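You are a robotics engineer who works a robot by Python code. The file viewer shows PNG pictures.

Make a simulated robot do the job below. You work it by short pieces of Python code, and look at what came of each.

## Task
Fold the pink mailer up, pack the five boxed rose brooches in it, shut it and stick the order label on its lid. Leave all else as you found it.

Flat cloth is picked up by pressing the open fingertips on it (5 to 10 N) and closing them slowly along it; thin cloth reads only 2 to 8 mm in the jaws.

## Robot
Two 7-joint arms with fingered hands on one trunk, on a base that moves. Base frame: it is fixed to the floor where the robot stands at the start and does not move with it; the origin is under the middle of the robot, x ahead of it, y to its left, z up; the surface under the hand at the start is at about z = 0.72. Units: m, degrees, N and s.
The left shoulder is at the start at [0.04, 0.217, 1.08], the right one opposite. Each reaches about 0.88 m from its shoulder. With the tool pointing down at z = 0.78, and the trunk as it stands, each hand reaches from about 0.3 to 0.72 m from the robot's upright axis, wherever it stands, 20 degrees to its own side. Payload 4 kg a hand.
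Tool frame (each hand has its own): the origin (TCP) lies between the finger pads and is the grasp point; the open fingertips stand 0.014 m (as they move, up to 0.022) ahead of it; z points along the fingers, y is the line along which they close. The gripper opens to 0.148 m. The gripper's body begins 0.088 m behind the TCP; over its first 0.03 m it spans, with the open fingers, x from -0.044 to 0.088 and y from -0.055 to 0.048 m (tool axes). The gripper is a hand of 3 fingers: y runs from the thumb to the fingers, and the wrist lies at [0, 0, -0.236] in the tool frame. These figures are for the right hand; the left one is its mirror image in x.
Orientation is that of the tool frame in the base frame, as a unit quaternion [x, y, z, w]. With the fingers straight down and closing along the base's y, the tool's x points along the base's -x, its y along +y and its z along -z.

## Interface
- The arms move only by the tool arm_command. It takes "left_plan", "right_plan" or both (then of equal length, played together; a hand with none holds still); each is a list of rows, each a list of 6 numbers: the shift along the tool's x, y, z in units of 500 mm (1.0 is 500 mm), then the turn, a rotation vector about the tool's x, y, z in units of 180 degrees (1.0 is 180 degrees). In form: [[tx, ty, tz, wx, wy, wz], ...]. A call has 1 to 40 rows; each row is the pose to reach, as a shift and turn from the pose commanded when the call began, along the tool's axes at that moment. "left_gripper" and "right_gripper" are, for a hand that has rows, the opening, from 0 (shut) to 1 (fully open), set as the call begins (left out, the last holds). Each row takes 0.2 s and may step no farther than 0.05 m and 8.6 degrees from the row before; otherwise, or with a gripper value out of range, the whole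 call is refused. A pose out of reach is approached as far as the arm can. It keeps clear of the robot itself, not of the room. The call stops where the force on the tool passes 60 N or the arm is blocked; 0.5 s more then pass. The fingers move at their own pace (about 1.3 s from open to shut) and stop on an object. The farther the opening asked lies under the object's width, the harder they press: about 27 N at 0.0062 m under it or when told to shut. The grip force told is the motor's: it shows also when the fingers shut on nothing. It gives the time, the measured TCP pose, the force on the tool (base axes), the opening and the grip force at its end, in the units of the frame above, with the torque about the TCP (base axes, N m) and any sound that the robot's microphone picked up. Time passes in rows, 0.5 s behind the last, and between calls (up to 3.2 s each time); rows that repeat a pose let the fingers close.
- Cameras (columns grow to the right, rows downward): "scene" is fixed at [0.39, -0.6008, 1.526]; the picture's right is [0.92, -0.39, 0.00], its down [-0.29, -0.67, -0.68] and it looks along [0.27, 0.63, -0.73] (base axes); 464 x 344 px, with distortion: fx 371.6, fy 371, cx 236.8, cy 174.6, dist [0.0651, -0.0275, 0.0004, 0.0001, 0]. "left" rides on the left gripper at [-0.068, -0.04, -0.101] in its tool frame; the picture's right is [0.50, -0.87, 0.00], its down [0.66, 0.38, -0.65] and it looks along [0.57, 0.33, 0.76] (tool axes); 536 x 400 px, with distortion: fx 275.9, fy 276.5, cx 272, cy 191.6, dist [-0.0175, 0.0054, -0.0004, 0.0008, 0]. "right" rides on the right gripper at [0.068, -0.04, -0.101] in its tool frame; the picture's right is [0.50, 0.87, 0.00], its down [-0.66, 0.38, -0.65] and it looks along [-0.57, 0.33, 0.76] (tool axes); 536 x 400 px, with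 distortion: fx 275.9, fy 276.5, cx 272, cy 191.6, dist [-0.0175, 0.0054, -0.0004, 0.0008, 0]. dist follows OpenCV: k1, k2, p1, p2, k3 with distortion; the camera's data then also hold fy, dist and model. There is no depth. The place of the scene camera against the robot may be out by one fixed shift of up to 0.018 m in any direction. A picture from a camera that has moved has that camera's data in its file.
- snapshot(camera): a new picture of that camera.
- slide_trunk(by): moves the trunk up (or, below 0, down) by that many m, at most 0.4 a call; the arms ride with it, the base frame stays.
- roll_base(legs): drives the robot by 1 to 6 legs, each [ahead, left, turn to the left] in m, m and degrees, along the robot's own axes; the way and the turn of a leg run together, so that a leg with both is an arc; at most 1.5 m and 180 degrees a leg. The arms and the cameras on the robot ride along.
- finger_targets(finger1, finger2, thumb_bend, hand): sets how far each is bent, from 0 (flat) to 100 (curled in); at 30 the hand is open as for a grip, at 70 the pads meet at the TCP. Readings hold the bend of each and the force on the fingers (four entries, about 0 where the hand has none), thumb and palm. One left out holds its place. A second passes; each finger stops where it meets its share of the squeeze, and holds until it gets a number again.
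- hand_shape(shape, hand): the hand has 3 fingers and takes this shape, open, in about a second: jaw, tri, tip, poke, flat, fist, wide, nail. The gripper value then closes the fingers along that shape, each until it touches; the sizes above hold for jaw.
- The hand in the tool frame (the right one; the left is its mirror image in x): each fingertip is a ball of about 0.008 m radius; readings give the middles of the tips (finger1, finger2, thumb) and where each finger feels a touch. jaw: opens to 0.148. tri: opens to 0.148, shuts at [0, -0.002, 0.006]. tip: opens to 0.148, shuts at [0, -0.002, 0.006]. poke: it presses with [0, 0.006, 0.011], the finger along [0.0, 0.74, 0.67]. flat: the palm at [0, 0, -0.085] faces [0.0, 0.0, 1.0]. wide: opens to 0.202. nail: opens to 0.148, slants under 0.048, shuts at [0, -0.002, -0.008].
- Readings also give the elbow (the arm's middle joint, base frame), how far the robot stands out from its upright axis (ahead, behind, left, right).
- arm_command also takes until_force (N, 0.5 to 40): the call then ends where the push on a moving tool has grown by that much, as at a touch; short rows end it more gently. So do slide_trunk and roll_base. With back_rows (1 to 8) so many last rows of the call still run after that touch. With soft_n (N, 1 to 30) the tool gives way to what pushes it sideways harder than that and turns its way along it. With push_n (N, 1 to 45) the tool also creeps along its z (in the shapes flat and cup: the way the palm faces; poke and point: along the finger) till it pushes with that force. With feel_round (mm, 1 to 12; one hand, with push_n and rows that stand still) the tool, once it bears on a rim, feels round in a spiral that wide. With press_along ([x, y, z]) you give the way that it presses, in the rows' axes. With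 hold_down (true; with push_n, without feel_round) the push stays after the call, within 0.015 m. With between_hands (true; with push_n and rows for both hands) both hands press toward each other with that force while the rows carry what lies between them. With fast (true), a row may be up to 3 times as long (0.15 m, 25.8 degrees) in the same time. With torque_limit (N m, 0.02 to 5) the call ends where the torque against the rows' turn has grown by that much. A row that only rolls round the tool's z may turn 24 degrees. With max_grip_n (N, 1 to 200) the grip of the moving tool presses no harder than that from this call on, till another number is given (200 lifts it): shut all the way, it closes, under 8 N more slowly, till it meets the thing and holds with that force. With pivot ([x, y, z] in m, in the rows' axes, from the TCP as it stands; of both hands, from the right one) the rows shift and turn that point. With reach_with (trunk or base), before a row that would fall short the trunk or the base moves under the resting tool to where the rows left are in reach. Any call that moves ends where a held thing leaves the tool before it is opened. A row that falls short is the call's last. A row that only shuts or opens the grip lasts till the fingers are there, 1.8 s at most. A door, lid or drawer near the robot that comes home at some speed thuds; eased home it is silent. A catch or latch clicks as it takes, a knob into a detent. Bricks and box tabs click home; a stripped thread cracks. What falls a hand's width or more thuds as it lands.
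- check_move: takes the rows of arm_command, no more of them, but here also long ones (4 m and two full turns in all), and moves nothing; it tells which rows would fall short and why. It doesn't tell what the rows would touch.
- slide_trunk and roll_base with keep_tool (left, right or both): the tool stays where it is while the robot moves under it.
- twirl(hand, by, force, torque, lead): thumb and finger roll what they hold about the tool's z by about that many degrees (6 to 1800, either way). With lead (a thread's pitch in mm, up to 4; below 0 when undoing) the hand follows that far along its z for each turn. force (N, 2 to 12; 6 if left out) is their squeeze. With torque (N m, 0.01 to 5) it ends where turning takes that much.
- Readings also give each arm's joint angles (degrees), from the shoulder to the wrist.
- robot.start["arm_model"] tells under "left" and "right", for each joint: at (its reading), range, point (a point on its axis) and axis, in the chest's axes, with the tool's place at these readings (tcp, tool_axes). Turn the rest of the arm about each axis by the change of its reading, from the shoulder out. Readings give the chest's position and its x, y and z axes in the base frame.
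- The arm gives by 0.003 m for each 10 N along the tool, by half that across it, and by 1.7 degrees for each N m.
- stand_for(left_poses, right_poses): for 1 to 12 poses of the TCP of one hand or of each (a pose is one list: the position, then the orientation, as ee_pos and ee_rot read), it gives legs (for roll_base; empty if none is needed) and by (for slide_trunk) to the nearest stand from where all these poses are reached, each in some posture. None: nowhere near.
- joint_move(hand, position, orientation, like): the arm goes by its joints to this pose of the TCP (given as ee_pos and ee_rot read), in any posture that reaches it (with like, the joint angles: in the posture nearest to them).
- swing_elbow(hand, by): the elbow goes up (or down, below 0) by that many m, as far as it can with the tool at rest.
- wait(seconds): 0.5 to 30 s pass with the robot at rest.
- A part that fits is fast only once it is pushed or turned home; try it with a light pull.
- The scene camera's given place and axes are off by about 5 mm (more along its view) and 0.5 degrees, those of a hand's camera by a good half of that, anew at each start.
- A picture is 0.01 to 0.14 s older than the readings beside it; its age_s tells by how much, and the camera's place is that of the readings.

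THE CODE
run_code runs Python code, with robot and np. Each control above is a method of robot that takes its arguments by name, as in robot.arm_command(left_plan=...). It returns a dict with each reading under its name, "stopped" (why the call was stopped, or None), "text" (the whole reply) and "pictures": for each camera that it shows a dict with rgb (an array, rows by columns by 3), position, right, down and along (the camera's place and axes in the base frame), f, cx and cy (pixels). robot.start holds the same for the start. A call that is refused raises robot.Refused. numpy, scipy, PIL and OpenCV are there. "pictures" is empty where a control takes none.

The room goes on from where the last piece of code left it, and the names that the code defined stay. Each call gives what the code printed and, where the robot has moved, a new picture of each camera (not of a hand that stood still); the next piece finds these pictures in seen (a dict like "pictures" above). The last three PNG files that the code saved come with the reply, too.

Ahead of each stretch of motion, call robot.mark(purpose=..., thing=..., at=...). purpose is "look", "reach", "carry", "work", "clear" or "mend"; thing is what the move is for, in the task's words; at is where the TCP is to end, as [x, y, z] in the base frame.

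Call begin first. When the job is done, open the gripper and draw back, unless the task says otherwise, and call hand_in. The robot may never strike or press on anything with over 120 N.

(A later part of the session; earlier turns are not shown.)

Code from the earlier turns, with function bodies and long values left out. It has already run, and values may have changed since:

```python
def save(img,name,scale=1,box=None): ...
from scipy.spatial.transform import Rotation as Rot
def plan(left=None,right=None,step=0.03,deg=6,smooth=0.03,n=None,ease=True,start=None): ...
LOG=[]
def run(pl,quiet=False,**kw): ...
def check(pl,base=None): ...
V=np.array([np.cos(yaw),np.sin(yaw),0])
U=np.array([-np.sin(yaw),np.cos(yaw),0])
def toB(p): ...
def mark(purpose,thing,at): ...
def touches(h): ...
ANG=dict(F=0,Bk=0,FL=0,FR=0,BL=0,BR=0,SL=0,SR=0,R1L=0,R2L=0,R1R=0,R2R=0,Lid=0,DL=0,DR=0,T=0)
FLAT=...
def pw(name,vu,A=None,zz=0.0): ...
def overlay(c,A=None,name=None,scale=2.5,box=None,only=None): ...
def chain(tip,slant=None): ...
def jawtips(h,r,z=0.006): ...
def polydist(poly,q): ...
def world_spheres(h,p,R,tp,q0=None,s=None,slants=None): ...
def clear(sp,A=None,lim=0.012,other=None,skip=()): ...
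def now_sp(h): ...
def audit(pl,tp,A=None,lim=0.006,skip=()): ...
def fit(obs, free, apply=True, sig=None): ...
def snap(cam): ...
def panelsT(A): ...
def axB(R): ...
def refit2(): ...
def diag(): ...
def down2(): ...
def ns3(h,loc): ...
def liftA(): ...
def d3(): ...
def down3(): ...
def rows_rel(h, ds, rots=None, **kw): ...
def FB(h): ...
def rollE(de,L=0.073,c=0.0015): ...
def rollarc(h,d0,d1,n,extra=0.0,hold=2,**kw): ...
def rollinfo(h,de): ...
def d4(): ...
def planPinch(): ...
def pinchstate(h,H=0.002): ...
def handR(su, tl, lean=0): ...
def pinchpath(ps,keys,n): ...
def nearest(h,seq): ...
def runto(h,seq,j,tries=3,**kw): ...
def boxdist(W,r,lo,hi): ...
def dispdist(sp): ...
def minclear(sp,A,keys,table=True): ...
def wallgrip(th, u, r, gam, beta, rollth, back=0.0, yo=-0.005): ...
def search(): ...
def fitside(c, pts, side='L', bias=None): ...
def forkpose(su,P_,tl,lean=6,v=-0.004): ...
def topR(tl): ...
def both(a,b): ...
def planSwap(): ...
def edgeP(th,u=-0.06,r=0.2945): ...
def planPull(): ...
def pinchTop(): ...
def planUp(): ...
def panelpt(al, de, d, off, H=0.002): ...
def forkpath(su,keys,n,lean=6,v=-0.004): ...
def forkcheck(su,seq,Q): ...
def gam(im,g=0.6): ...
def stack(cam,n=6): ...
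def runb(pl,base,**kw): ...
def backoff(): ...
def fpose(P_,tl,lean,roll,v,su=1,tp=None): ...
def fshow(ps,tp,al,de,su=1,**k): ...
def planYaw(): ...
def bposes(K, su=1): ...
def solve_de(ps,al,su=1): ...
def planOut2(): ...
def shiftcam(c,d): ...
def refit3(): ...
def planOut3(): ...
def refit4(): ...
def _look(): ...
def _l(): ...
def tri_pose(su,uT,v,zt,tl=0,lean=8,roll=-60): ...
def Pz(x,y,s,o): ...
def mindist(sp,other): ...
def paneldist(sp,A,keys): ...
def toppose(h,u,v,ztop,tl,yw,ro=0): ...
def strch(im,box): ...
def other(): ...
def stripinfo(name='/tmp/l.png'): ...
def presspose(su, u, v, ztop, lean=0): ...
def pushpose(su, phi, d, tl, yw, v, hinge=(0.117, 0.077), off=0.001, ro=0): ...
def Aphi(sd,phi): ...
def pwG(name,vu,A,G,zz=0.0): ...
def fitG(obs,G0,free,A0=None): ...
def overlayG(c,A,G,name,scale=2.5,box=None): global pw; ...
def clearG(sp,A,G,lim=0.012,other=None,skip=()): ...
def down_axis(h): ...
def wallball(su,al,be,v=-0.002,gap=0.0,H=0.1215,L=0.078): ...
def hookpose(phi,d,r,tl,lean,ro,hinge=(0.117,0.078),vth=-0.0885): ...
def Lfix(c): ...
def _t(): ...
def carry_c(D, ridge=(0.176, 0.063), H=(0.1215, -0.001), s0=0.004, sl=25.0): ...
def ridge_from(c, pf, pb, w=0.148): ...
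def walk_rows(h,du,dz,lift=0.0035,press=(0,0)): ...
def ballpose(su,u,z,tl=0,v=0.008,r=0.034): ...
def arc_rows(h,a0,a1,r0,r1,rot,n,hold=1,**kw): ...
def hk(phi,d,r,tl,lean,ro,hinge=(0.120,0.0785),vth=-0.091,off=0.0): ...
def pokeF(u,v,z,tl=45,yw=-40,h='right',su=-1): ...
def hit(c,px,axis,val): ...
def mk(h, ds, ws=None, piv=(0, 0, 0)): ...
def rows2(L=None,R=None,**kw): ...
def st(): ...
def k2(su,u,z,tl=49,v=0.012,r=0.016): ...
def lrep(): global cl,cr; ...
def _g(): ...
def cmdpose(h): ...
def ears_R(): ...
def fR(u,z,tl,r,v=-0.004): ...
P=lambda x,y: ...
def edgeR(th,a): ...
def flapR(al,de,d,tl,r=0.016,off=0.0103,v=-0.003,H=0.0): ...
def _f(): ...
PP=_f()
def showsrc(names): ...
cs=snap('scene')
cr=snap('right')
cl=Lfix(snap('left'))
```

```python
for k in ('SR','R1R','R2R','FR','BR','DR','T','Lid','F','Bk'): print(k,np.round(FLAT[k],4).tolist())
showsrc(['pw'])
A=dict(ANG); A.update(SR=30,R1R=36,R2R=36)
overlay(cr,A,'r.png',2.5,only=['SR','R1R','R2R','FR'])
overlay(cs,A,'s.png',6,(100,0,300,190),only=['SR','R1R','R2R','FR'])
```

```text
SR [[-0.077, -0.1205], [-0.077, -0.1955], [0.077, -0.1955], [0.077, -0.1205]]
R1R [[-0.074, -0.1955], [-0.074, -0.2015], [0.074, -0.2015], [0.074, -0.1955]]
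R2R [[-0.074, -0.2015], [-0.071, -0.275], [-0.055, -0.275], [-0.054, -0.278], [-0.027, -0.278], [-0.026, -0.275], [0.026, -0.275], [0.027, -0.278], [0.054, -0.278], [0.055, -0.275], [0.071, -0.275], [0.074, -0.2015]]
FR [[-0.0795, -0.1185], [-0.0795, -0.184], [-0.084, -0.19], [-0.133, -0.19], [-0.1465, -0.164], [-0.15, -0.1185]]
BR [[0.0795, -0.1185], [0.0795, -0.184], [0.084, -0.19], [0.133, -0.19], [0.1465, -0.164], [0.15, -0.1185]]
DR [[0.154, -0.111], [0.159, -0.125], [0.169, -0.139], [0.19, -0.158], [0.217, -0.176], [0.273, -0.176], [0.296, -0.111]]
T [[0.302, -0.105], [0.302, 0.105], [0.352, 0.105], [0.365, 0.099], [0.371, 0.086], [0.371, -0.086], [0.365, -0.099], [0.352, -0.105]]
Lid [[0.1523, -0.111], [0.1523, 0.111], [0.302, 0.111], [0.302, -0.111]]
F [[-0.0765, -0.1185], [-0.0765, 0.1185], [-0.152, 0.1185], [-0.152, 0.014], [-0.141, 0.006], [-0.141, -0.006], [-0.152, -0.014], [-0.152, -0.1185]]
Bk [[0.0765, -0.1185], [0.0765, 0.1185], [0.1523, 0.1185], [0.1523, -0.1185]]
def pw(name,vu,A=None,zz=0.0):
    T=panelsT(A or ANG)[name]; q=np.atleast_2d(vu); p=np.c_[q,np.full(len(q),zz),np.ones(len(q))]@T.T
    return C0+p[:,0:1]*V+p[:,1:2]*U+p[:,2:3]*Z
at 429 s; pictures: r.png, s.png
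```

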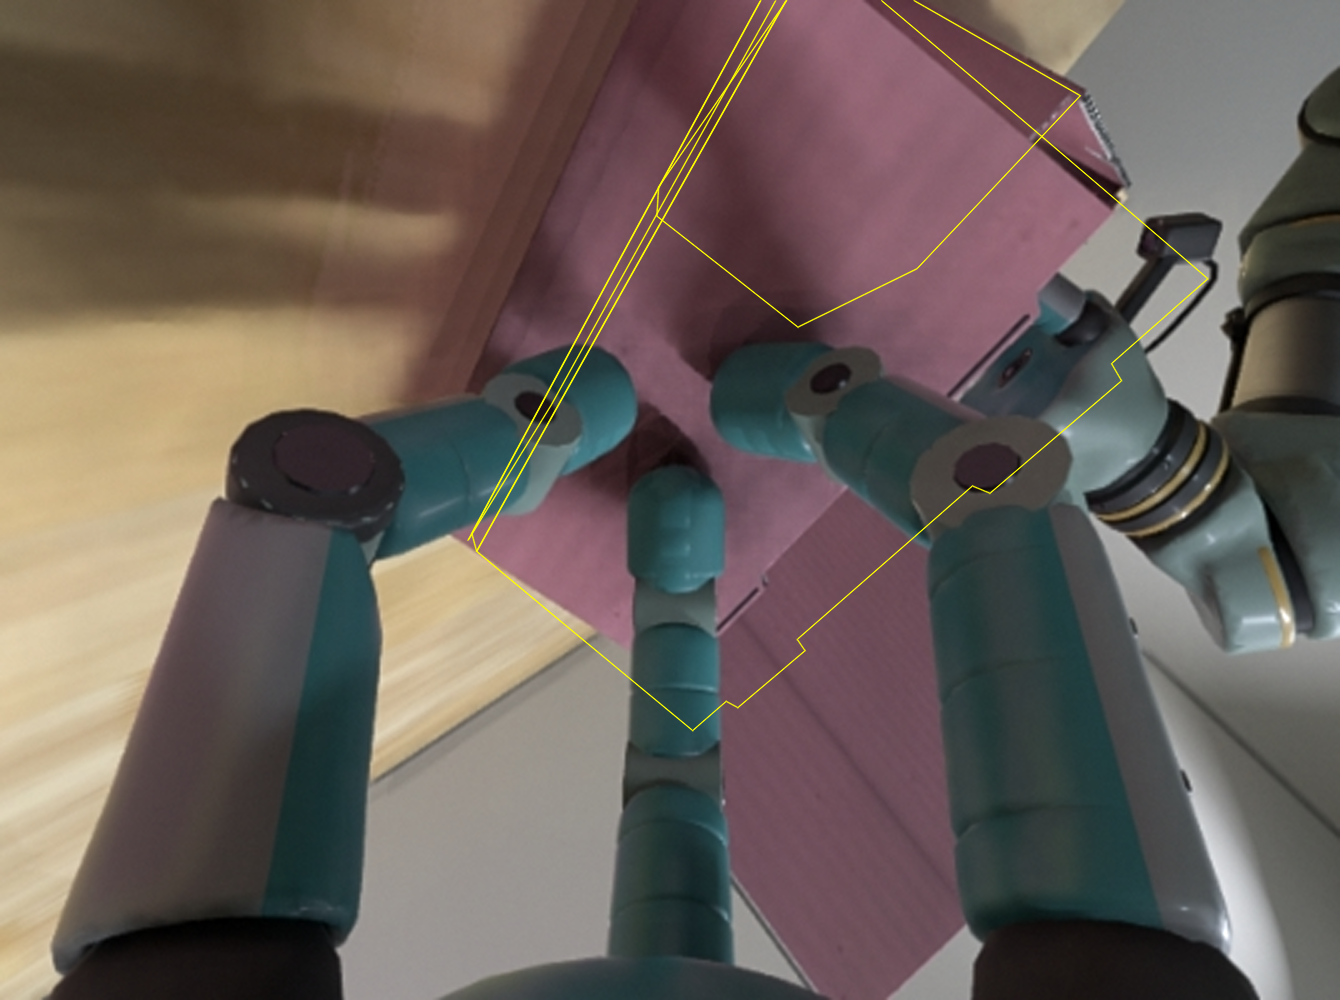

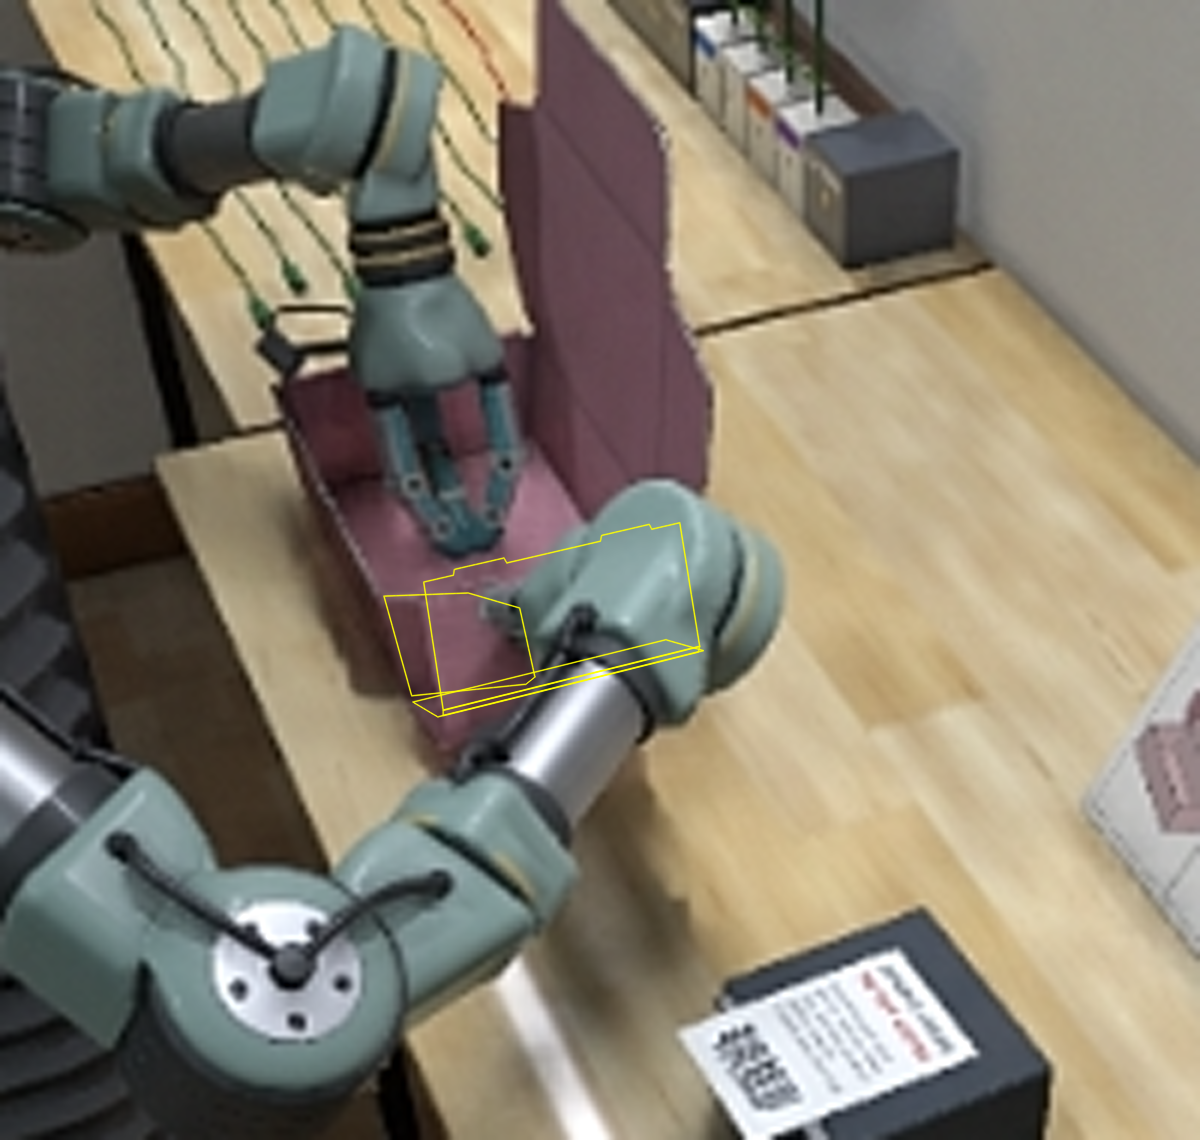

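```python
obs=[(cr,P(1115,207),'R2R',(-0.071,-0.275),-0.0018),(cr,P(1035,297),'R2R',(-0.055,-0.275),-0.0018),(cr,P(765,578),'R2R',(0.026,-0.275),-0.0018),
(cr,P(637,5),'R2R',[(-0.074,-0.2015),(0.074,-0.2015)],-0.0018),(cr,P(470,385),'R2R',[(-0.074,-0.2015),(0.074,-0.2015)],-0.0018),
(cr,P(460,540),'R2R',[(0.071,-0.275),(0.074,-0.2015)],-0.0018),(cr,P(625,643),'R2R',[(0.071,-0.275),(0.074,-0.2015)],-0.0018),(cr,P(868,2),'R2R',[(-0.071,-0.275),(-0.074,-0.2015)],-0.0018),
(cr,P(1083,92),'FR',(-0.15,-0.1185),0)]
ANG.update(SR=20,R1R=40,R2R=50)
fit(obs,['SR','R1R','R2R'])
overlay(cr,None,'r.png',2.5,only=['SR','R1R','R2R','FR'])
overlay(cs,None,'s.png',6,(100,0,300,190),only=['SR','R1R','R2R','FR'])
for t in touches('right')[:2]: print(t)
print(toB(pw('R2R',[(0,-0.2015),(0,-0.275)],zz=-0.0018)))
```

```text
fit [0.65  0.555] 0.6 {'SR': 20.6, 'R1R': 9.4, 'R2R': 82.7} res [-1.3 -1.  -2.5 -2.7 -5.5 -1.   6.7  4.3  4.   3.2 -1.3 -1.3  1.3]
[-0.173  -0.0127  0.0754]
[-0.1738  0.0068  0.0752]
[[-0.1976  0.      0.0301]
 [-0.1691  0.      0.0979]]
at 429 s; pictures: r.png, s.png
```

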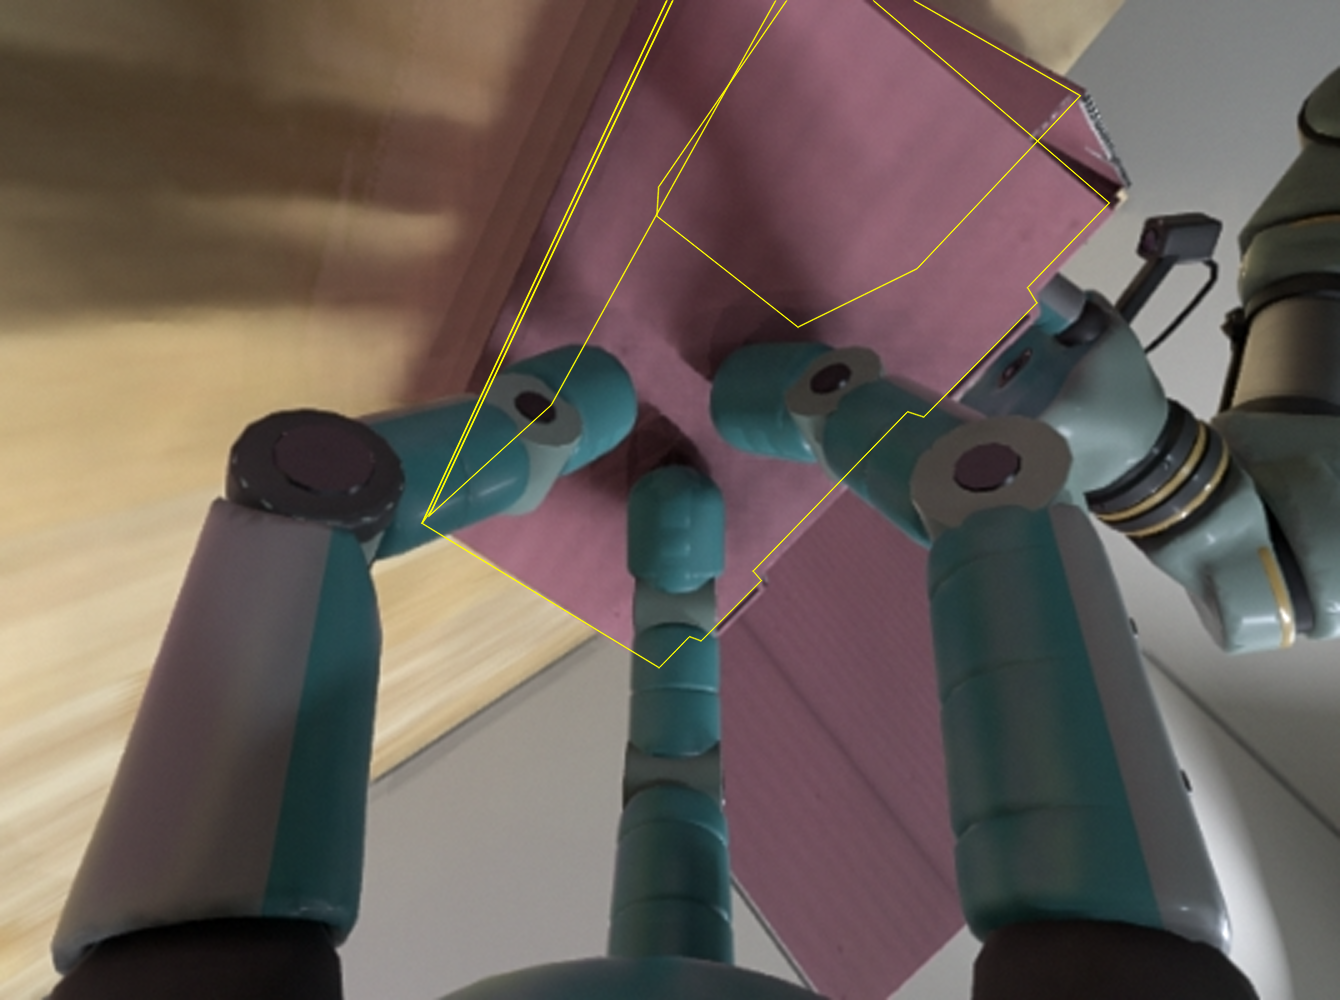

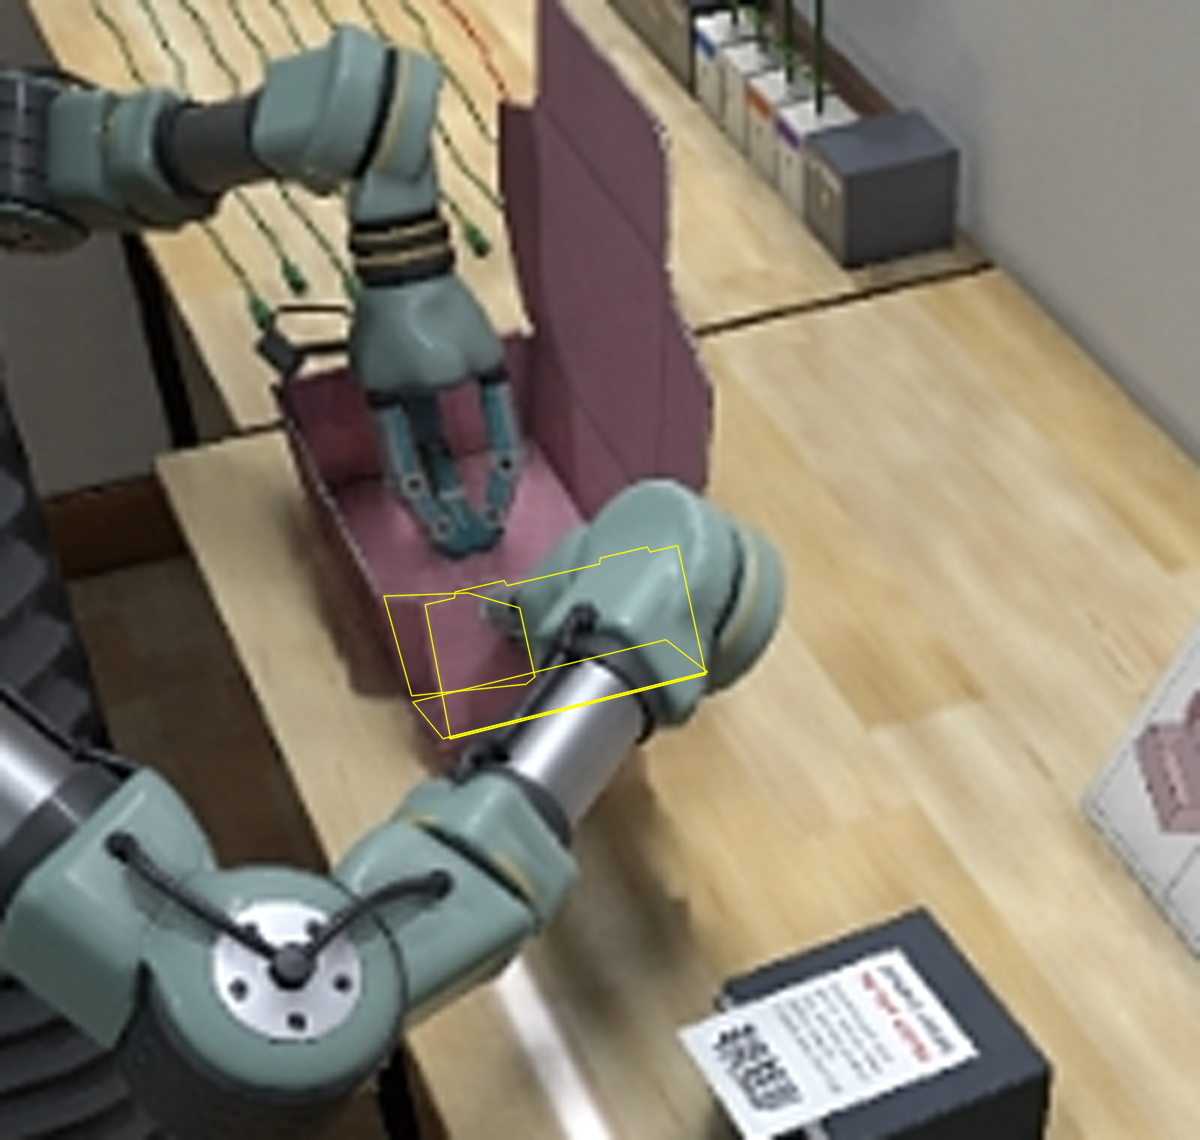

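```python
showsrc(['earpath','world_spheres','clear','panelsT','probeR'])
save(gam(cl['rgb'],0.7),'l.png',7,(20,120,190,300))
print(len(LOG), type(LOG[-1]), list(LOG[-1].keys())[:40] if isinstance(LOG[-1],dict) else None)
```

```text
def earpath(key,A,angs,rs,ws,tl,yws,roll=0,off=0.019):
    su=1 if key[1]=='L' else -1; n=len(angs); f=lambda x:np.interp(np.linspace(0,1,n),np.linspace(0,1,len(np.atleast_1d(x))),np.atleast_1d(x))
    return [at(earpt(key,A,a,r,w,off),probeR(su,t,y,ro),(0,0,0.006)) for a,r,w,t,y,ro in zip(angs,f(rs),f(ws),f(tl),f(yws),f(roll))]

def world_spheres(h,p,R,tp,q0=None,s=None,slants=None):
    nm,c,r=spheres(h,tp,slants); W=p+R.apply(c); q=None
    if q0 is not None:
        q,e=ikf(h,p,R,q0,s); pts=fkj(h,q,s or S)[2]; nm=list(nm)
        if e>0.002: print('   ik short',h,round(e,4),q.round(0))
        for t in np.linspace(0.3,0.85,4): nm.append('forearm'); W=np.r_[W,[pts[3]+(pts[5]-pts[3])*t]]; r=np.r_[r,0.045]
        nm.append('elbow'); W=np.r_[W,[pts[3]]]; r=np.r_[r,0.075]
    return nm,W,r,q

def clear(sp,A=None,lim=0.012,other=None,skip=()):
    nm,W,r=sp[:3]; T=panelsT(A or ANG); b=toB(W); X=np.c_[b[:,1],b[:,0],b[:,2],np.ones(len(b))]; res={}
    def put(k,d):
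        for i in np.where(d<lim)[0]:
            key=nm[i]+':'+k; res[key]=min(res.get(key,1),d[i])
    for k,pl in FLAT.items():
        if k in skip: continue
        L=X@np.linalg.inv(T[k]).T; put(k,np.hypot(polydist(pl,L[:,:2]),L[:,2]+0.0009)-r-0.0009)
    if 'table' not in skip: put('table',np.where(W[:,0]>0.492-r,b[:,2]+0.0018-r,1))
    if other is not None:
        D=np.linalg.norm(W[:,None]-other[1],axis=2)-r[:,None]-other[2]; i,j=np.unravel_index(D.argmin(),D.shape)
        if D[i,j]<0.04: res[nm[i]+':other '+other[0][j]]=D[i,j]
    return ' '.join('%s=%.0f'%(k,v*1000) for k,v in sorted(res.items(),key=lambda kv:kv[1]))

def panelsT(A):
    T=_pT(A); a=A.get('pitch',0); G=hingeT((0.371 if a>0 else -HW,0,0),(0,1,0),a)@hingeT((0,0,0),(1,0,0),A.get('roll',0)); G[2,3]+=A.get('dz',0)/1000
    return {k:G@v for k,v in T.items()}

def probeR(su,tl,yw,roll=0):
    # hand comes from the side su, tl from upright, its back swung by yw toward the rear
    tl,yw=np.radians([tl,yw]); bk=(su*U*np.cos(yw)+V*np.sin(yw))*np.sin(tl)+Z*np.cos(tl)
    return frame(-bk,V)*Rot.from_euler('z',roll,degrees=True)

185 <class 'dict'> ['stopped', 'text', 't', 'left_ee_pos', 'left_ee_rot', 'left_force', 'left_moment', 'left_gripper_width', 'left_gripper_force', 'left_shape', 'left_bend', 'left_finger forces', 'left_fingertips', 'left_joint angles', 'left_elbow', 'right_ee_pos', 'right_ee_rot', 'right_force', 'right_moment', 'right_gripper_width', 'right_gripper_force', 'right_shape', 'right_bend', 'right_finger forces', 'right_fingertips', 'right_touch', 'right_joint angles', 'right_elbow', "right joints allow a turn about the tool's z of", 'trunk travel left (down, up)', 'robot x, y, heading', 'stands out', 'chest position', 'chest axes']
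at 429 s; pictures: l.png
```

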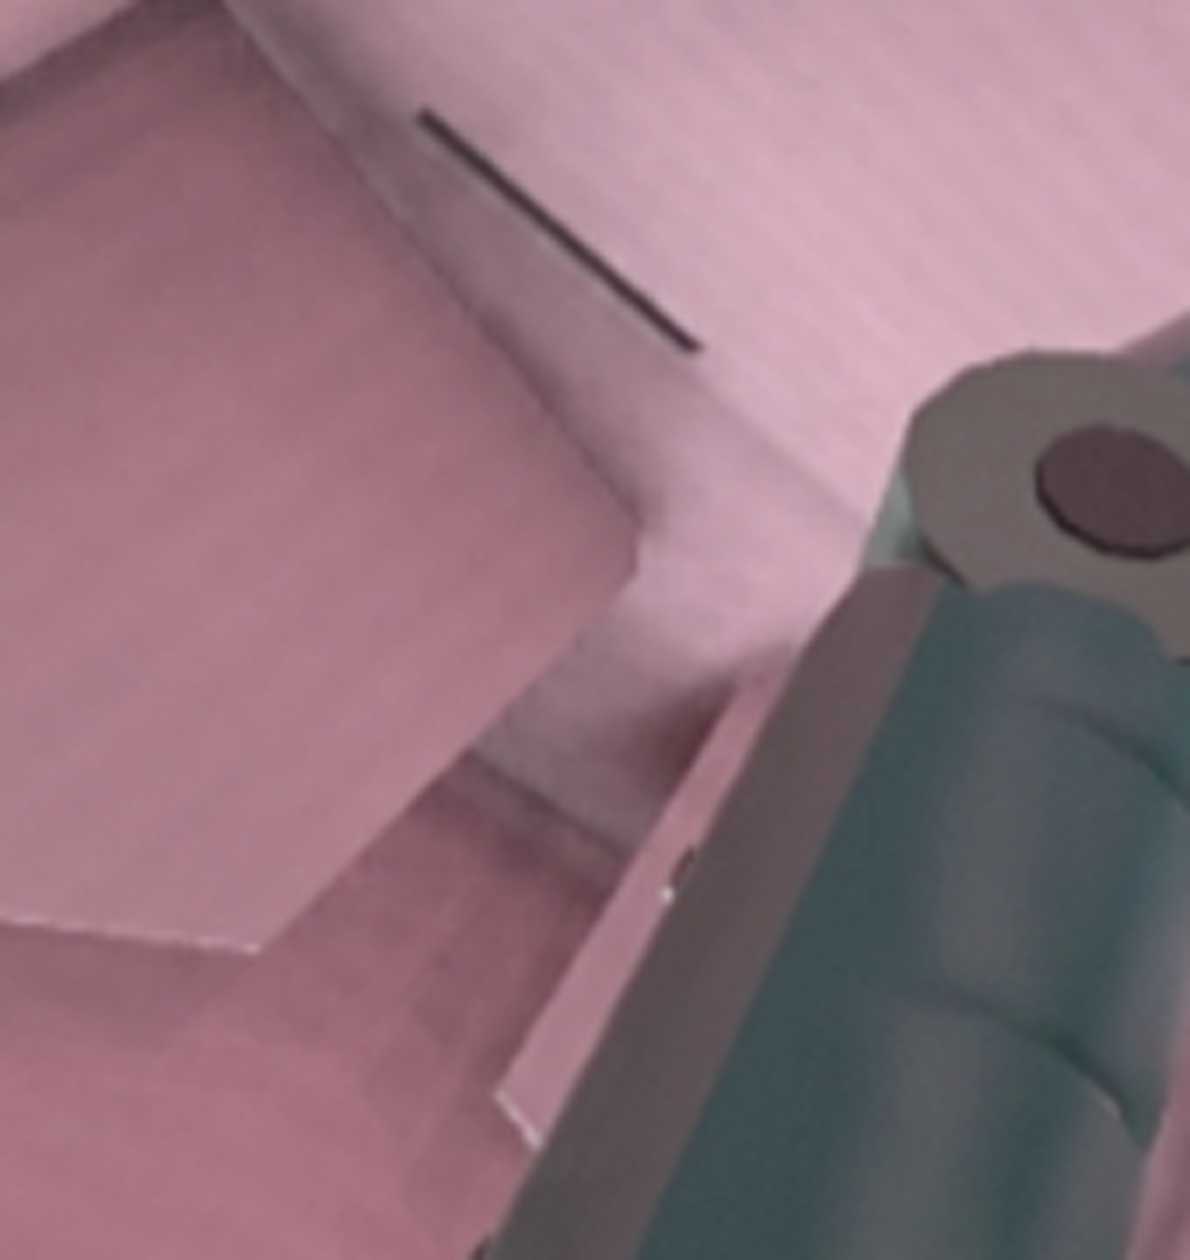

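```python
def eargap(key,A):
    s=-1 if key[0]=='F' else 1
    p=pw(key,[(s*0.0795,-0.184),(s*0.084,-0.19)],A,-0.0018); b=toB(p); X=np.c_[b[:,1],b[:,0],b[:,2],np.ones(2)]
    return ((X@np.linalg.inv(panelsT(A)['SR']).T)[:,2]*1000).round(1), b.round(4).tolist()
for a in (15,18,20,22,25): print(a,eargap('FR',dict(ANG,SR=a)),eargap('BR',dict(ANG,SR=a))[0])
for th in (71,75,78,80,83,86):
    al=[a for a in np.arange(5,90,0.5) if eargap('FR',dict(ANG,SR=a,FR=th))[0].min()<0]; print(th, al[:1])
for r in LOG[-32:]:
    p=toB(np.array(r['right_ee_pos'])); R=Rot.from_quat(r['right_ee_rot']); f=np.array(r['right_force']); 
    pl=toB(np.array(r['left_ee_pos'])); fl=np.array(r['left_force'])
    print(r['t'],p.round(3),axB(R.apply([0,0,1])).round(2) if callable(axB) else '',np.round([f@U,f@V,f[2]],1),r['right_gripper_width'],'| L',pl.round(3),np.round([fl@U,fl@V,fl[2]],1),r['stopped'])
```

```text
15 (array([2.6, 6.9]), [[-0.1415, -0.0156, 0.0083], [-0.1435, -0.0104, 0.0133]]) [3.6 8. ]
18 (array([1.4, 5.6]), [[-0.1415, -0.0156, 0.0083], [-0.1435, -0.0104, 0.0133]]) [2.4 6.7]
20 (array([0.6, 4.7]), [[-0.1415, -0.0156, 0.0083], [-0.1435, -0.0104, 0.0133]]) [1.6 5.7]
22 (array([-0.1,  3.7]), [[-0.1415, -0.0156, 0.0083], [-0.1435, -0.0104, 0.0133]]) [0.8 4.8]
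25 (array([-1.3,  2.4]), [[-0.1415, -0.0156, 0.0083], [-0.1435, -0.0104, 0.0133]]) [-0.4  3.4]
71 [np.float64(22.0)]
75 [np.float64(27.5)]
78 [np.float64(33.0)]
80 [np.float64(38.0)]
83 [np.float64(48.5)]
86 [np.float64(64.0)]
Traceback (most recent call last):
  File "code301", line 11, in <module>
    print(r['t'],p.round(3),axB(R.apply([0,0,1])).round(2) if callable(axB) else '',np.round([f@U,f@V,f[2]],1),r['right_gripper_width'],'| L',pl.round(3),np.round([fl@U,fl@V,fl[2]],1),r['stopped'])
                            ~~~^^^^^^^^^^^^^^^^^^
  File "code84", line 4, in axB
    def axB(R): return np.round([[R.apply(e)@U,R.apply(e)@V,R.apply(e)@Z] for e in np.eye(3)],2)
                                  ^^^^^^^
AttributeError: 'numpy.ndarray' object has no attribute 'apply'
at 429 s; pictures: none, as the robot has not moved
```

```python
def loglist(rs):
    for r in rs:
        p=toB(np.array(r['right_ee_pos'])); R=Rot.from_quat(r['right_ee_rot']); f=np.array(r['right_force']); 
        pl=toB(np.array(r['left_ee_pos'])); fl=np.array(r['left_force'])
        print(r['t'],p.round(3),axB(R)[2],np.round([f@U,f@V,f[2]],1),r['right_gripper_width'],'| L',pl.round(3),np.round([fl@U,fl@V,fl[2]],1),r['stopped'])
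loglist(LOG[-36:]); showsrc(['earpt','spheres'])
```

```text
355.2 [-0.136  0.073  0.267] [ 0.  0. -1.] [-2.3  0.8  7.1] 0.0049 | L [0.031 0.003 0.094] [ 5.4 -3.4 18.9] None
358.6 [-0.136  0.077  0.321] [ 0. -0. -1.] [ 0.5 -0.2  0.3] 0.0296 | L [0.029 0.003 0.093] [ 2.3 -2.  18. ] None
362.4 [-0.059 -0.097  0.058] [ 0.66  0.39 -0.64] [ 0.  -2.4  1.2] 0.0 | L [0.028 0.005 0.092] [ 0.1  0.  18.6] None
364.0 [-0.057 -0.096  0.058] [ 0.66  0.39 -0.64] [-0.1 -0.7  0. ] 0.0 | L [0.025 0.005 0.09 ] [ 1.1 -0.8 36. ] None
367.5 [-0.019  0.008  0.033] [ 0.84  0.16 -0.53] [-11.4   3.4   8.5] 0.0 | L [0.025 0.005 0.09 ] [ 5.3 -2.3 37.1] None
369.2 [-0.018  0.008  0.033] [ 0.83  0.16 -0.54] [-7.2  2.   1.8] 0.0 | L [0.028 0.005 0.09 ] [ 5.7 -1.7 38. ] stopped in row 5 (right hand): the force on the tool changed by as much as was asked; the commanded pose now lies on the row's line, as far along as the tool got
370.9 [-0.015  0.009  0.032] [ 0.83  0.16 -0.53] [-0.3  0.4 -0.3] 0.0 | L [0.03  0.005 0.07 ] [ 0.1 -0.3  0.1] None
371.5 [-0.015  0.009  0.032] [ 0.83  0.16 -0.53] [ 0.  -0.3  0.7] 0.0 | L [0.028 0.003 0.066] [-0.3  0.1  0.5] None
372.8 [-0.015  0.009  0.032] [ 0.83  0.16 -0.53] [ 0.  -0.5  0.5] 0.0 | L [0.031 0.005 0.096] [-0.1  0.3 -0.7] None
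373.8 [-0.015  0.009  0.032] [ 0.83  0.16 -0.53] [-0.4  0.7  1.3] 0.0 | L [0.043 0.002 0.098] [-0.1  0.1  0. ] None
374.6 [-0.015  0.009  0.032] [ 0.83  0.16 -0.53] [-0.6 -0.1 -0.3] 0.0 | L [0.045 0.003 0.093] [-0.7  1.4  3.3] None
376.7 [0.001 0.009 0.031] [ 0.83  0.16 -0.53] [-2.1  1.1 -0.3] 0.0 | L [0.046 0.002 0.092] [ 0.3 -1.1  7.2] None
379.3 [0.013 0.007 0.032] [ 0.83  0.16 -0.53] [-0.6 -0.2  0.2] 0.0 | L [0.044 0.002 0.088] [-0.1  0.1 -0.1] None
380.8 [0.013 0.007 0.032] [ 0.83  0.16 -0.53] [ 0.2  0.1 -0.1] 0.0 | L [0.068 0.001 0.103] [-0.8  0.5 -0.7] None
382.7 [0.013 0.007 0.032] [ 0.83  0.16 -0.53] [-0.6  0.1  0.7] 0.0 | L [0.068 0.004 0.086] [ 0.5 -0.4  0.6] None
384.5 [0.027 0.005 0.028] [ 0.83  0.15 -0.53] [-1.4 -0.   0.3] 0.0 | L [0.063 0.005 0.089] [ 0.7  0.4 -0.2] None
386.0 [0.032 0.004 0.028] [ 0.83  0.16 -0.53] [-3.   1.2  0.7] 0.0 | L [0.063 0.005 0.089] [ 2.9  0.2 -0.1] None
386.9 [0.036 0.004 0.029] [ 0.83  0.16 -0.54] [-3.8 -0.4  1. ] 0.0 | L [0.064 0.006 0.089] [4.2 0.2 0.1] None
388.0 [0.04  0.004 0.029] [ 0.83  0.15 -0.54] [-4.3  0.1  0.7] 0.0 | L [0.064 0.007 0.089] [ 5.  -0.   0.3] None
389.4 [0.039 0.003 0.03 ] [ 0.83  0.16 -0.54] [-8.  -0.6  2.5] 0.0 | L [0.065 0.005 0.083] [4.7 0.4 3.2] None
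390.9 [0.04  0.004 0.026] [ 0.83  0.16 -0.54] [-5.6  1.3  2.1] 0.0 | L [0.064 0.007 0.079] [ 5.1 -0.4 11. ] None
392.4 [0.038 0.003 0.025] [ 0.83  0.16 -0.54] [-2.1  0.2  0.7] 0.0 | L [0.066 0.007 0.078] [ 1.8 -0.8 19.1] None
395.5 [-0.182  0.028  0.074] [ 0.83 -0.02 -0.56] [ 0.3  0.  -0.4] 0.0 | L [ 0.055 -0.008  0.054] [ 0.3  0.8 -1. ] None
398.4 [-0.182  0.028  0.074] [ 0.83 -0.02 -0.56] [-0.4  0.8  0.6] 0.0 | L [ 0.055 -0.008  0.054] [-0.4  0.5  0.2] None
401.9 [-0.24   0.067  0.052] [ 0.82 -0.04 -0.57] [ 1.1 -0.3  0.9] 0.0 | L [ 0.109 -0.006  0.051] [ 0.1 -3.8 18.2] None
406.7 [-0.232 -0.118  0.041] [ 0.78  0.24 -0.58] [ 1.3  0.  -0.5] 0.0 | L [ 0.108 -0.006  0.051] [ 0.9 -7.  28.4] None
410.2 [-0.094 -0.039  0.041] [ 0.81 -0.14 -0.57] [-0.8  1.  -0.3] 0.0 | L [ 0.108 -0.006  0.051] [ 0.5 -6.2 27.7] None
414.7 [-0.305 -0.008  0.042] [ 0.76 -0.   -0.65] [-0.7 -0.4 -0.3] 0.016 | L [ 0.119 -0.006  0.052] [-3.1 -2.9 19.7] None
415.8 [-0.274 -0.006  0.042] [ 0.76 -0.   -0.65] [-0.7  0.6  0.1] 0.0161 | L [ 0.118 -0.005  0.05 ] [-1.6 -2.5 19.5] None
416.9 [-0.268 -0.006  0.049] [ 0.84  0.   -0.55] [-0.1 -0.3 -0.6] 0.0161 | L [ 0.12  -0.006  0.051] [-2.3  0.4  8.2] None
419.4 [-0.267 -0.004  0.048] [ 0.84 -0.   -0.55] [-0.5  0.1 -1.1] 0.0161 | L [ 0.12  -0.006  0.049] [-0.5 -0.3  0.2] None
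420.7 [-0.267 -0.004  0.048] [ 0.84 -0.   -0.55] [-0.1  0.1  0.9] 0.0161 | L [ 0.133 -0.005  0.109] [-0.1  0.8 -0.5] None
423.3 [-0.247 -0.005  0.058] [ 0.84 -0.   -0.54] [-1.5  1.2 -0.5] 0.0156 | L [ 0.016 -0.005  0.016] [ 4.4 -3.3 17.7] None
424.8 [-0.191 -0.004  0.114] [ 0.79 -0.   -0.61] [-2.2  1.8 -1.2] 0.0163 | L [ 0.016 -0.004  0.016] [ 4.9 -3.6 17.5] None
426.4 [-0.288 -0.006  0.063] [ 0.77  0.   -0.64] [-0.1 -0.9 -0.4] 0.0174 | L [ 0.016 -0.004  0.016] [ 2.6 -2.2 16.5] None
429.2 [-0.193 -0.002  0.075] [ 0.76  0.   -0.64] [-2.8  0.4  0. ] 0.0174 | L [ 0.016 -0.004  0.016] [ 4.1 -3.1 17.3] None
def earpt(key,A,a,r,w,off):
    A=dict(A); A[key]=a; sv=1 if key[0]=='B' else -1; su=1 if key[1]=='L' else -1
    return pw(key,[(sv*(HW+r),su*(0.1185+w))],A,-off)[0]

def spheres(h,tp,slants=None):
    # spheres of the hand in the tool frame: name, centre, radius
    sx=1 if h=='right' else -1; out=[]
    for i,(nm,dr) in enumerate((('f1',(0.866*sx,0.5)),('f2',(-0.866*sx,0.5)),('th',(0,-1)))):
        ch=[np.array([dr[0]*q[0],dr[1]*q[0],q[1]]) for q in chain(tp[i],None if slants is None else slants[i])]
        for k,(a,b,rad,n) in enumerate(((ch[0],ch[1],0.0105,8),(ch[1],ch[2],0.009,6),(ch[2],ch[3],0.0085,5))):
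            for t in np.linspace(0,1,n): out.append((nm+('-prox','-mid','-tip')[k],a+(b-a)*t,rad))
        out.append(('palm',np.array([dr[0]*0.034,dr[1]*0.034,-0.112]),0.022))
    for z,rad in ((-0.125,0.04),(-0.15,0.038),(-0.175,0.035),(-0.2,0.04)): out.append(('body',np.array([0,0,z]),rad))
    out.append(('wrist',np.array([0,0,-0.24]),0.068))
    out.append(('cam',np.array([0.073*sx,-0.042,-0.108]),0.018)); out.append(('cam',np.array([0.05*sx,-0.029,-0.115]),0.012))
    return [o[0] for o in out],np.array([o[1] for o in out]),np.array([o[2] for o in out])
at 429 s; pictures: none, as the robot has not moved
```

```python
for r in LOG[:34]:
    print(r['t'],'R',np.round(r['right_ee_pos'],3),np.round(Rot.from_quat(r['right_ee_rot']).apply([0,0,1]),2),np.round(r['right_force'],1),r['right_gripper_width'],'| L',np.round(r['left_ee_pos'],3),np.round(r['left_force'],1),(r['stopped'] or '')[:30])
```

```text
6.0 R [0.696 0.065 1.127] [-0. -0. -1.] [-0.7 -0.4 -0.3] 0.148 | L [0.574 0.896 1.065] [ 0.3  0.  -0.4] 
15.2 R [0.711 0.434 0.889] [-0. -0. -1.] [ 0.4  0.6 -0.4] 0.148 | L [0.573 0.896 1.067] [0.2 0.2 1. ] 
17.9 R [0.712 0.412 0.748] [ 0.  0. -1.] [-0.1 -0.2 -0.3] 0.0371 | L [0.573 0.896 1.067] [ 0.7 -1.   0.1] 
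19.4 R [0.714 0.413 0.738] [ 0.01 -0.   -1.  ] [-2.7 -2.1 14.6] 0.0386 | L [0.573 0.896 1.067] [-0.3  0.4  0.6] 
20.3 R [0.714 0.414 0.738] [ 0. -0. -1.] [-2.7 -2.4 15.3] 0.0357 | L [0.573 0.896 1.067] [-0.4  0.4  0.3] 
28.4 R [0.715 0.414 0.737] [ 0.    0.01 -1.  ] [-0.3  0.9  9.4] 0.0371 | L [0.55  0.563 0.833] [0.1 0.5 0.9] 
30.2 R [0.714 0.414 0.738] [ 0.  0. -1.] [ 0.2  0.5 10.3] 0.0368 | L [0.554 0.564 0.755] [-0.2 -0.4 -0.1] 
32.7 R [0.714 0.414 0.739] [ 0.    0.01 -1.  ] [-0.4  0.1 11.2] 0.0348 | L [0.56  0.563 0.732] [ 0.2 -0.1 -0.9] 
33.9 R [0.714 0.414 0.739] [ 0.  0. -1.] [-0.8  1.1  9.6] 0.0369 | L [0.561 0.562 0.733] [0.4 0.3 1. ] stopped in row 4 (left hand): 
35.4 R [0.714 0.414 0.738] [ 0.    0.01 -1.  ] [-0.6  0.3  8.8] 0.0364 | L [0.561 0.562 0.728] [ 0.5  0.  -0.3] 
37.7 R [0.714 0.414 0.738] [ 0.    0.01 -1.  ] [ 1.   0.9 10. ] 0.0375 | L [0.562 0.561 0.722] [-0.3  0.   1.3] stopped in row 9 (left hand): 
38.5 R [0.714 0.414 0.737] [ 0.    0.01 -1.  ] [-0.3  1.2  8.8] 0.0383 | L [0.564 0.562 0.726] [0.1 0.7 0.2] 
40.2 R [0.714 0.413 0.738] [ 0.  0. -1.] [ 0.4  0.3 10.5] 0.0372 | L [0.563 0.561 0.725] [-0.2 -0.4  1.1] stopped in row 6 (left hand): 
42.3 R [0.714 0.413 0.738] [ 0.    0.01 -1.  ] [ 0.9 -0.2  7.2] 0.038 | L [0.575 0.559 0.724] [-3.9  1.   3. ] 
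44.4 R [0.715 0.414 0.737] [ 0.    0.01 -1.  ] [0.6 0.3 8.5] 0.0378 | L [0.581 0.558 0.742] [-1.6 -0.3 -0.3] 
45.7 R [0.715 0.414 0.736] [ 0.01 -0.   -1.  ] [ 0.1 -0.7 16.5] 0.0344 | L [0.582 0.558 0.742] [0.4 0.7 0.2] 
48.8 R [0.715 0.415 0.738] [ 0.01  0.   -1.  ] [ 0.5  0.8 20.7] 0.0376 | L [0.55  0.563 0.726] [0.4 0.1 0.6] 
50.1 R [0.715 0.414 0.738] [ 0. -0. -1.] [ 0.8 -0.4 20. ] 0.0386 | L [0.551 0.562 0.722] [-0.8  0.4  0.1] 
52.4 R [0.714 0.416 0.738] [ 0.    0.01 -1.  ] [ 0.   2.  20.1] 0.0372 | L [0.56  0.559 0.721] [-1.7  0.   2.7] 
54.1 R [0.714 0.416 0.738] [ 0.01  0.01 -1.  ] [ 2.5  2.6 20.3] 0.0364 | L [0.564 0.56  0.721] [-6.7  1.2  1.8] 
56.2 R [0.715 0.415 0.737] [ 0.01  0.   -1.  ] [ 1.9  1.9 20.3] 0.0372 | L [0.568 0.561 0.739] [-3.5  2.2 -3.1] 
59.5 R [0.716 0.416 0.738] [ 0.    0.01 -1.  ] [ 2.5  1.9 20.1] 0.0374 | L [0.588 0.555 0.774] [-5.   2.7  0.8] 
62.8 R [0.716 0.416 0.738] [ 0.    0.01 -1.  ] [ 2.3  2.1 20.1] 0.0364 | L [0.651 0.542 0.791] [-3.3 -0.6  1.1] 
64.7 R [0.716 0.416 0.738] [ 0.    0.01 -1.  ] [ 2.2  0.6 20.3] 0.039 | L [0.635 0.616 0.821] [-0.3 -0.4  0.2] 
69.0 R [0.715 0.414 0.738] [ 0.    0.01 -1.  ] [ 2.3  0.3 20.4] 0.0348 | L [0.688 0.544 0.767] [-6.9  0.9  5.6] 
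71.4 R [0.716 0.414 0.739] [ 0.    0.01 -1.  ] [-0.1  0.1 20.8] 0.0381 | L [0.628 0.6   0.833] [0.3 0.7 0.5] 
74.1 R [0.732 0.405 0.739] [ 0.01 -0.   -1.  ] [-4.7 -0.6 22. ] 0.0374 | L [0.6   0.566 0.779] [-0.2 -0.4 -0.3] 
78.1 R [0.733 0.403 0.738] [ 0.01  0.   -1.  ] [ 5.5 -0.6 14.5] 0.0376 | L [0.707 0.541 0.746] [-21.5   7.1  37.9] 
81.0 R [0.733 0.404 0.738] [ 0.01 -0.   -1.  ] [-0.2 -2.1 20.8] 0.0367 | L [0.66  0.604 0.819] [0.4 0.  0.2] 
83.0 R [0.733 0.403 0.738] [ 0.  0. -1.] [ 1.1 -2.3 19.1] 0.0369 | L [0.66  0.604 0.819] [ 0.4 -0.4  0.3] 
86.2 R [0.733 0.404 0.738] [ 0.  0. -1.] [-0.4 -2.2 20.1] 0.0372 | L [0.747 0.759 0.824] [-1.   0.3  0.3] 
90.3 R [0.604 0.451 0.827] [ 0.13 -0.05 -0.99] [-0.8 -0.4  0.2] 0.0586 | L [0.749 0.758 0.823] [ 0.   0.2 -0.8] 
91.2 R [0.604 0.451 0.827] [ 0.13 -0.05 -0.99] [0.  0.5 0.5] 0.0586 | L [0.749 0.758 0.823] [-0.4 -0.1 -0.6] 
94.1 R [0.508 0.384 0.776] [ 0.13 -0.04 -0.99] [-0.9 -0.8 -0.1] 0.0313 | L [0.747 0.759 0.821] [ 1.1  0.5 -0.1]
at 429 s; pictures: none, as the robot has not moved
```

```python
def paneldist(sp,A,k):
    nm,W,r=sp[:3]; b=toB(W); X=np.c_[b[:,1],b[:,0],b[:,2],np.ones(len(b))]; L=X@np.linalg.inv(panelsT(A)[k]).T
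    d=np.hypot(polydist(FLAT[k],L[:,:2]),L[:,2]+0.0009)-r-0.0009; i=d.argmin(); return d[i],nm[i],b[i].round(3)
def earangle(sp,k,A):
    last=None
    for th in np.arange(178,60,-1.0):
        d,n,b=paneldist(sp,dict(A,**{k:th}),k)
        if d<0: return th,n,b.tolist()
    return None
for r in (0.04,0.05,0.06,0.065): print(r,np.round(chain(jawtips('right',r)[0]),4).tolist())
A0=dict(ANG,SR=2,R1R=15,R2R=30)
for r in (0.05,0.056,0.06):
  for z in (0.05,):
    for u in (-0.135,-0.12,-0.10,-0.085,-0.075,-0.065):
        p,R=fR(u,z,5,r,v=-0.001); sp=world_spheres('right',p,R,jawtips('right',r))
        print(r,z,u,earangle(sp,'FR',A0),earangle(sp,'BR',A0),clear(sp,A0,0.008,other=now_sp('left'),skip=('FR','BR')))
```

```text
0.04 [[0.038, -0.093], [0.0612, -0.0465], [0.044, -0.0172], [0.04, 0.006]]
0.05 [[0.038, -0.093], [0.0651, -0.0486], [0.0516, -0.0174], [0.05, 0.006]]
0.06 [[0.038, -0.093], [0.0678, -0.0504], [0.0592, -0.0175], [0.06, 0.006]]
0.065 [[0.038, -0.093], [0.0686, -0.0509], [0.063, -0.0174], [0.065, 0.006]]
0.05 0.05 -0.135 (np.float64(80.0), 'f1-tip', [-0.135, -0.044, 0.05]) (np.float64(81.0), 'f2-tip', [-0.135, 0.042, 0.05]) 
0.05 0.05 -0.12 (np.float64(104.0), 'f1-tip', [-0.12, -0.044, 0.05]) (np.float64(103.0), 'f2-tip', [-0.12, 0.042, 0.05]) 
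0.05 0.05 -0.1 (np.float64(131.0), 'f1-tip', [-0.1, -0.044, 0.05]) (np.float64(128.0), 'f2-tip', [-0.1, 0.042, 0.05]) 
0.05 0.05 -0.085 (np.float64(144.0), 'f1-tip', [-0.085, -0.044, 0.05]) (np.float64(142.0), 'f2-tip', [-0.085, 0.042, 0.05]) 
0.05 0.05 -0.075 (np.float64(150.0), 'f1-tip', [-0.075, -0.044, 0.05]) (np.float64(148.0), 'f2-tip', [-0.075, 0.042, 0.05]) 
0.05 0.05 -0.065 (np.float64(154.0), 'f1-tip', [-0.065, -0.044, 0.05]) (np.float64(152.0), 'f2-tip', [-0.065, 0.042, 0.05]) 
0.056 0.05 -0.135 (np.float64(79.0), 'f1-tip', [-0.135, -0.049, 0.05]) (np.float64(79.0), 'f2-tip', [-0.135, 0.047, 0.05]) th-tip:R2R=5
0.056 0.05 -0.12 (np.float64(106.0), 'f1-tip', [-0.12, -0.049, 0.05]) (np.float64(105.0), 'f2-tip', [-0.12, 0.047, 0.05]) 
0.056 0.05 -0.1 (np.float64(137.0), 'f1-tip', [-0.1, -0.049, 0.05]) (np.float64(133.0), 'f2-tip', [-0.1, 0.047, 0.05]) 
0.056 0.05 -0.085 (np.float64(149.0), 'f1-tip', [-0.085, -0.049, 0.05]) (np.float64(146.0), 'f2-tip', [-0.085, 0.047, 0.05]) 
0.056 0.05 -0.075 (np.float64(155.0), 'f1-tip', [-0.075, -0.049, 0.05]) (np.float64(152.0), 'f2-tip', [-0.075, 0.047, 0.05]) 
0.056 0.05 -0.065 (np.float64(159.0), 'f1-tip', [-0.065, -0.049, 0.05]) (np.float64(156.0), 'f2-tip', [-0.065, 0.047, 0.05]) 
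0.06 0.05 -0.135 (np.float64(77.0), 'f1-tip', [-0.135, -0.053, 0.05]) (np.float64(78.0), 'f2-tip', [-0.135, 0.051, 0.05]) th-tip:R2R=0
0.06 0.05 -0.12 (np.float64(108.0), 'f1-tip', [-0.12, -0.053, 0.05]) (np.float64(106.0), 'f2-tip', [-0.12, 0.051, 0.05]) 
0.06 0.05 -0.1 (np.float64(141.0), 'f1-tip', [-0.1, -0.053, 0.05]) (np.float64(137.0), 'f2-tip', [-0.1, 0.051, 0.05]) 
0.06 0.05 -0.085 (np.float64(153.0), 'f1-tip', [-0.085, -0.053, 0.05]) (np.float64(150.0), 'f2-tip', [-0.085, 0.051, 0.05]) 
0.06 0.05 -0.075 (np.float64(158.0), 'f1-tip', [-0.075, -0.053, 0.05]) (np.float64(156.0), 'f2-tip', [-0.075, 0.051, 0.05]) 
0.06 0.05 -0.065 (np.float64(162.0), 'f1-tip', [-0.065, -0.053, 0.05]) (np.float64(159.0), 'f2-tip', [-0.065, 0.051, 0.05])
at 429 s; pictures: none, as the robot has not moved
```

```python
rE=0.062
PP=plan(right=[fR(-0.192,0.132,32,rE,v=0),fR(-0.152,0.118,10,rE,v=0),fR(-0.141,0.078,2,rE,v=0),fR(-0.138,0.056,0,rE,v=0)],step=0.025,deg=7)
check(PP); audit(PP,{'right':jawtips('right',rE)},A0,0.008)
print(toB(np.array([p for p,R in PP['right']])).round(3))
```

```text
every row is in reach
right fingertips at the last pose, as now bent (base frame): [[0.638, 0.396, 0.777], [0.666, 0.396, 0.777], [0.652, 0.371, 0.778]]
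audit 8 rows:
  0 r: th-mid:R2R=-6 th-tip:R2R=-6
  1 r: th-tip:R2R=-7
  6 r: f2-tip:BR=1 f1-tip:FR=1
  7 r: f2-tip:BR=-2 f1-tip:FR=-1 f2-mid:BR=-0 f1-mid:FR=0 th-tip:R2R=5
[[-0.201 -0.002  0.087]
 [-0.21  -0.001  0.102]
 [-0.216 -0.     0.117]
 [-0.205 -0.     0.12 ]
 [-0.19  -0.     0.118]
 [-0.178  0.     0.099]
 [-0.172  0.     0.079]
 [-0.169 -0.     0.062]]
at 429 s; pictures: scene
```

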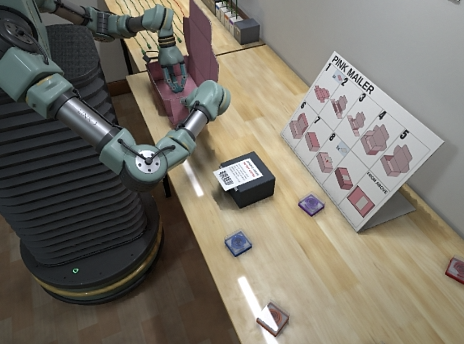

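```python
PP=plan(right=[fR(-0.192,0.134,32,rE,v=0),fR(-0.155,0.120,10,rE,v=0),fR(-0.145,0.078,2,rE,v=0),fR(-0.140,0.056,0,rE,v=0)],step=0.023,deg=7)
mark('mend','mailer right ears',PP['right'][-1][0])
run(PP,quiet=True,right_gripper=(2*rE-0.016)/0.148); st()
```

```text
t 432.4 None []
l F [ 2.4 -1.7 16.4] ff [0.0, 0.0, 0.0, 0.0, 0.0, 0.1] tips [[0.0102, -0.0095, 0.0122], [0.01, 0.0007, 0.0117], [0.0184, -0.0042, 0.0104]] touch []
r F [-0.1  0.5  0.5] ff [0.0, 0.1, 0.0, 0.0, 0.1, 0.1] tips [[-0.1392, -0.0542, 0.0535], [-0.139, 0.0542, 0.0533], [-0.2311, 0.0001, 0.0543]] touch []
at 432 s; pictures: scene, right
```

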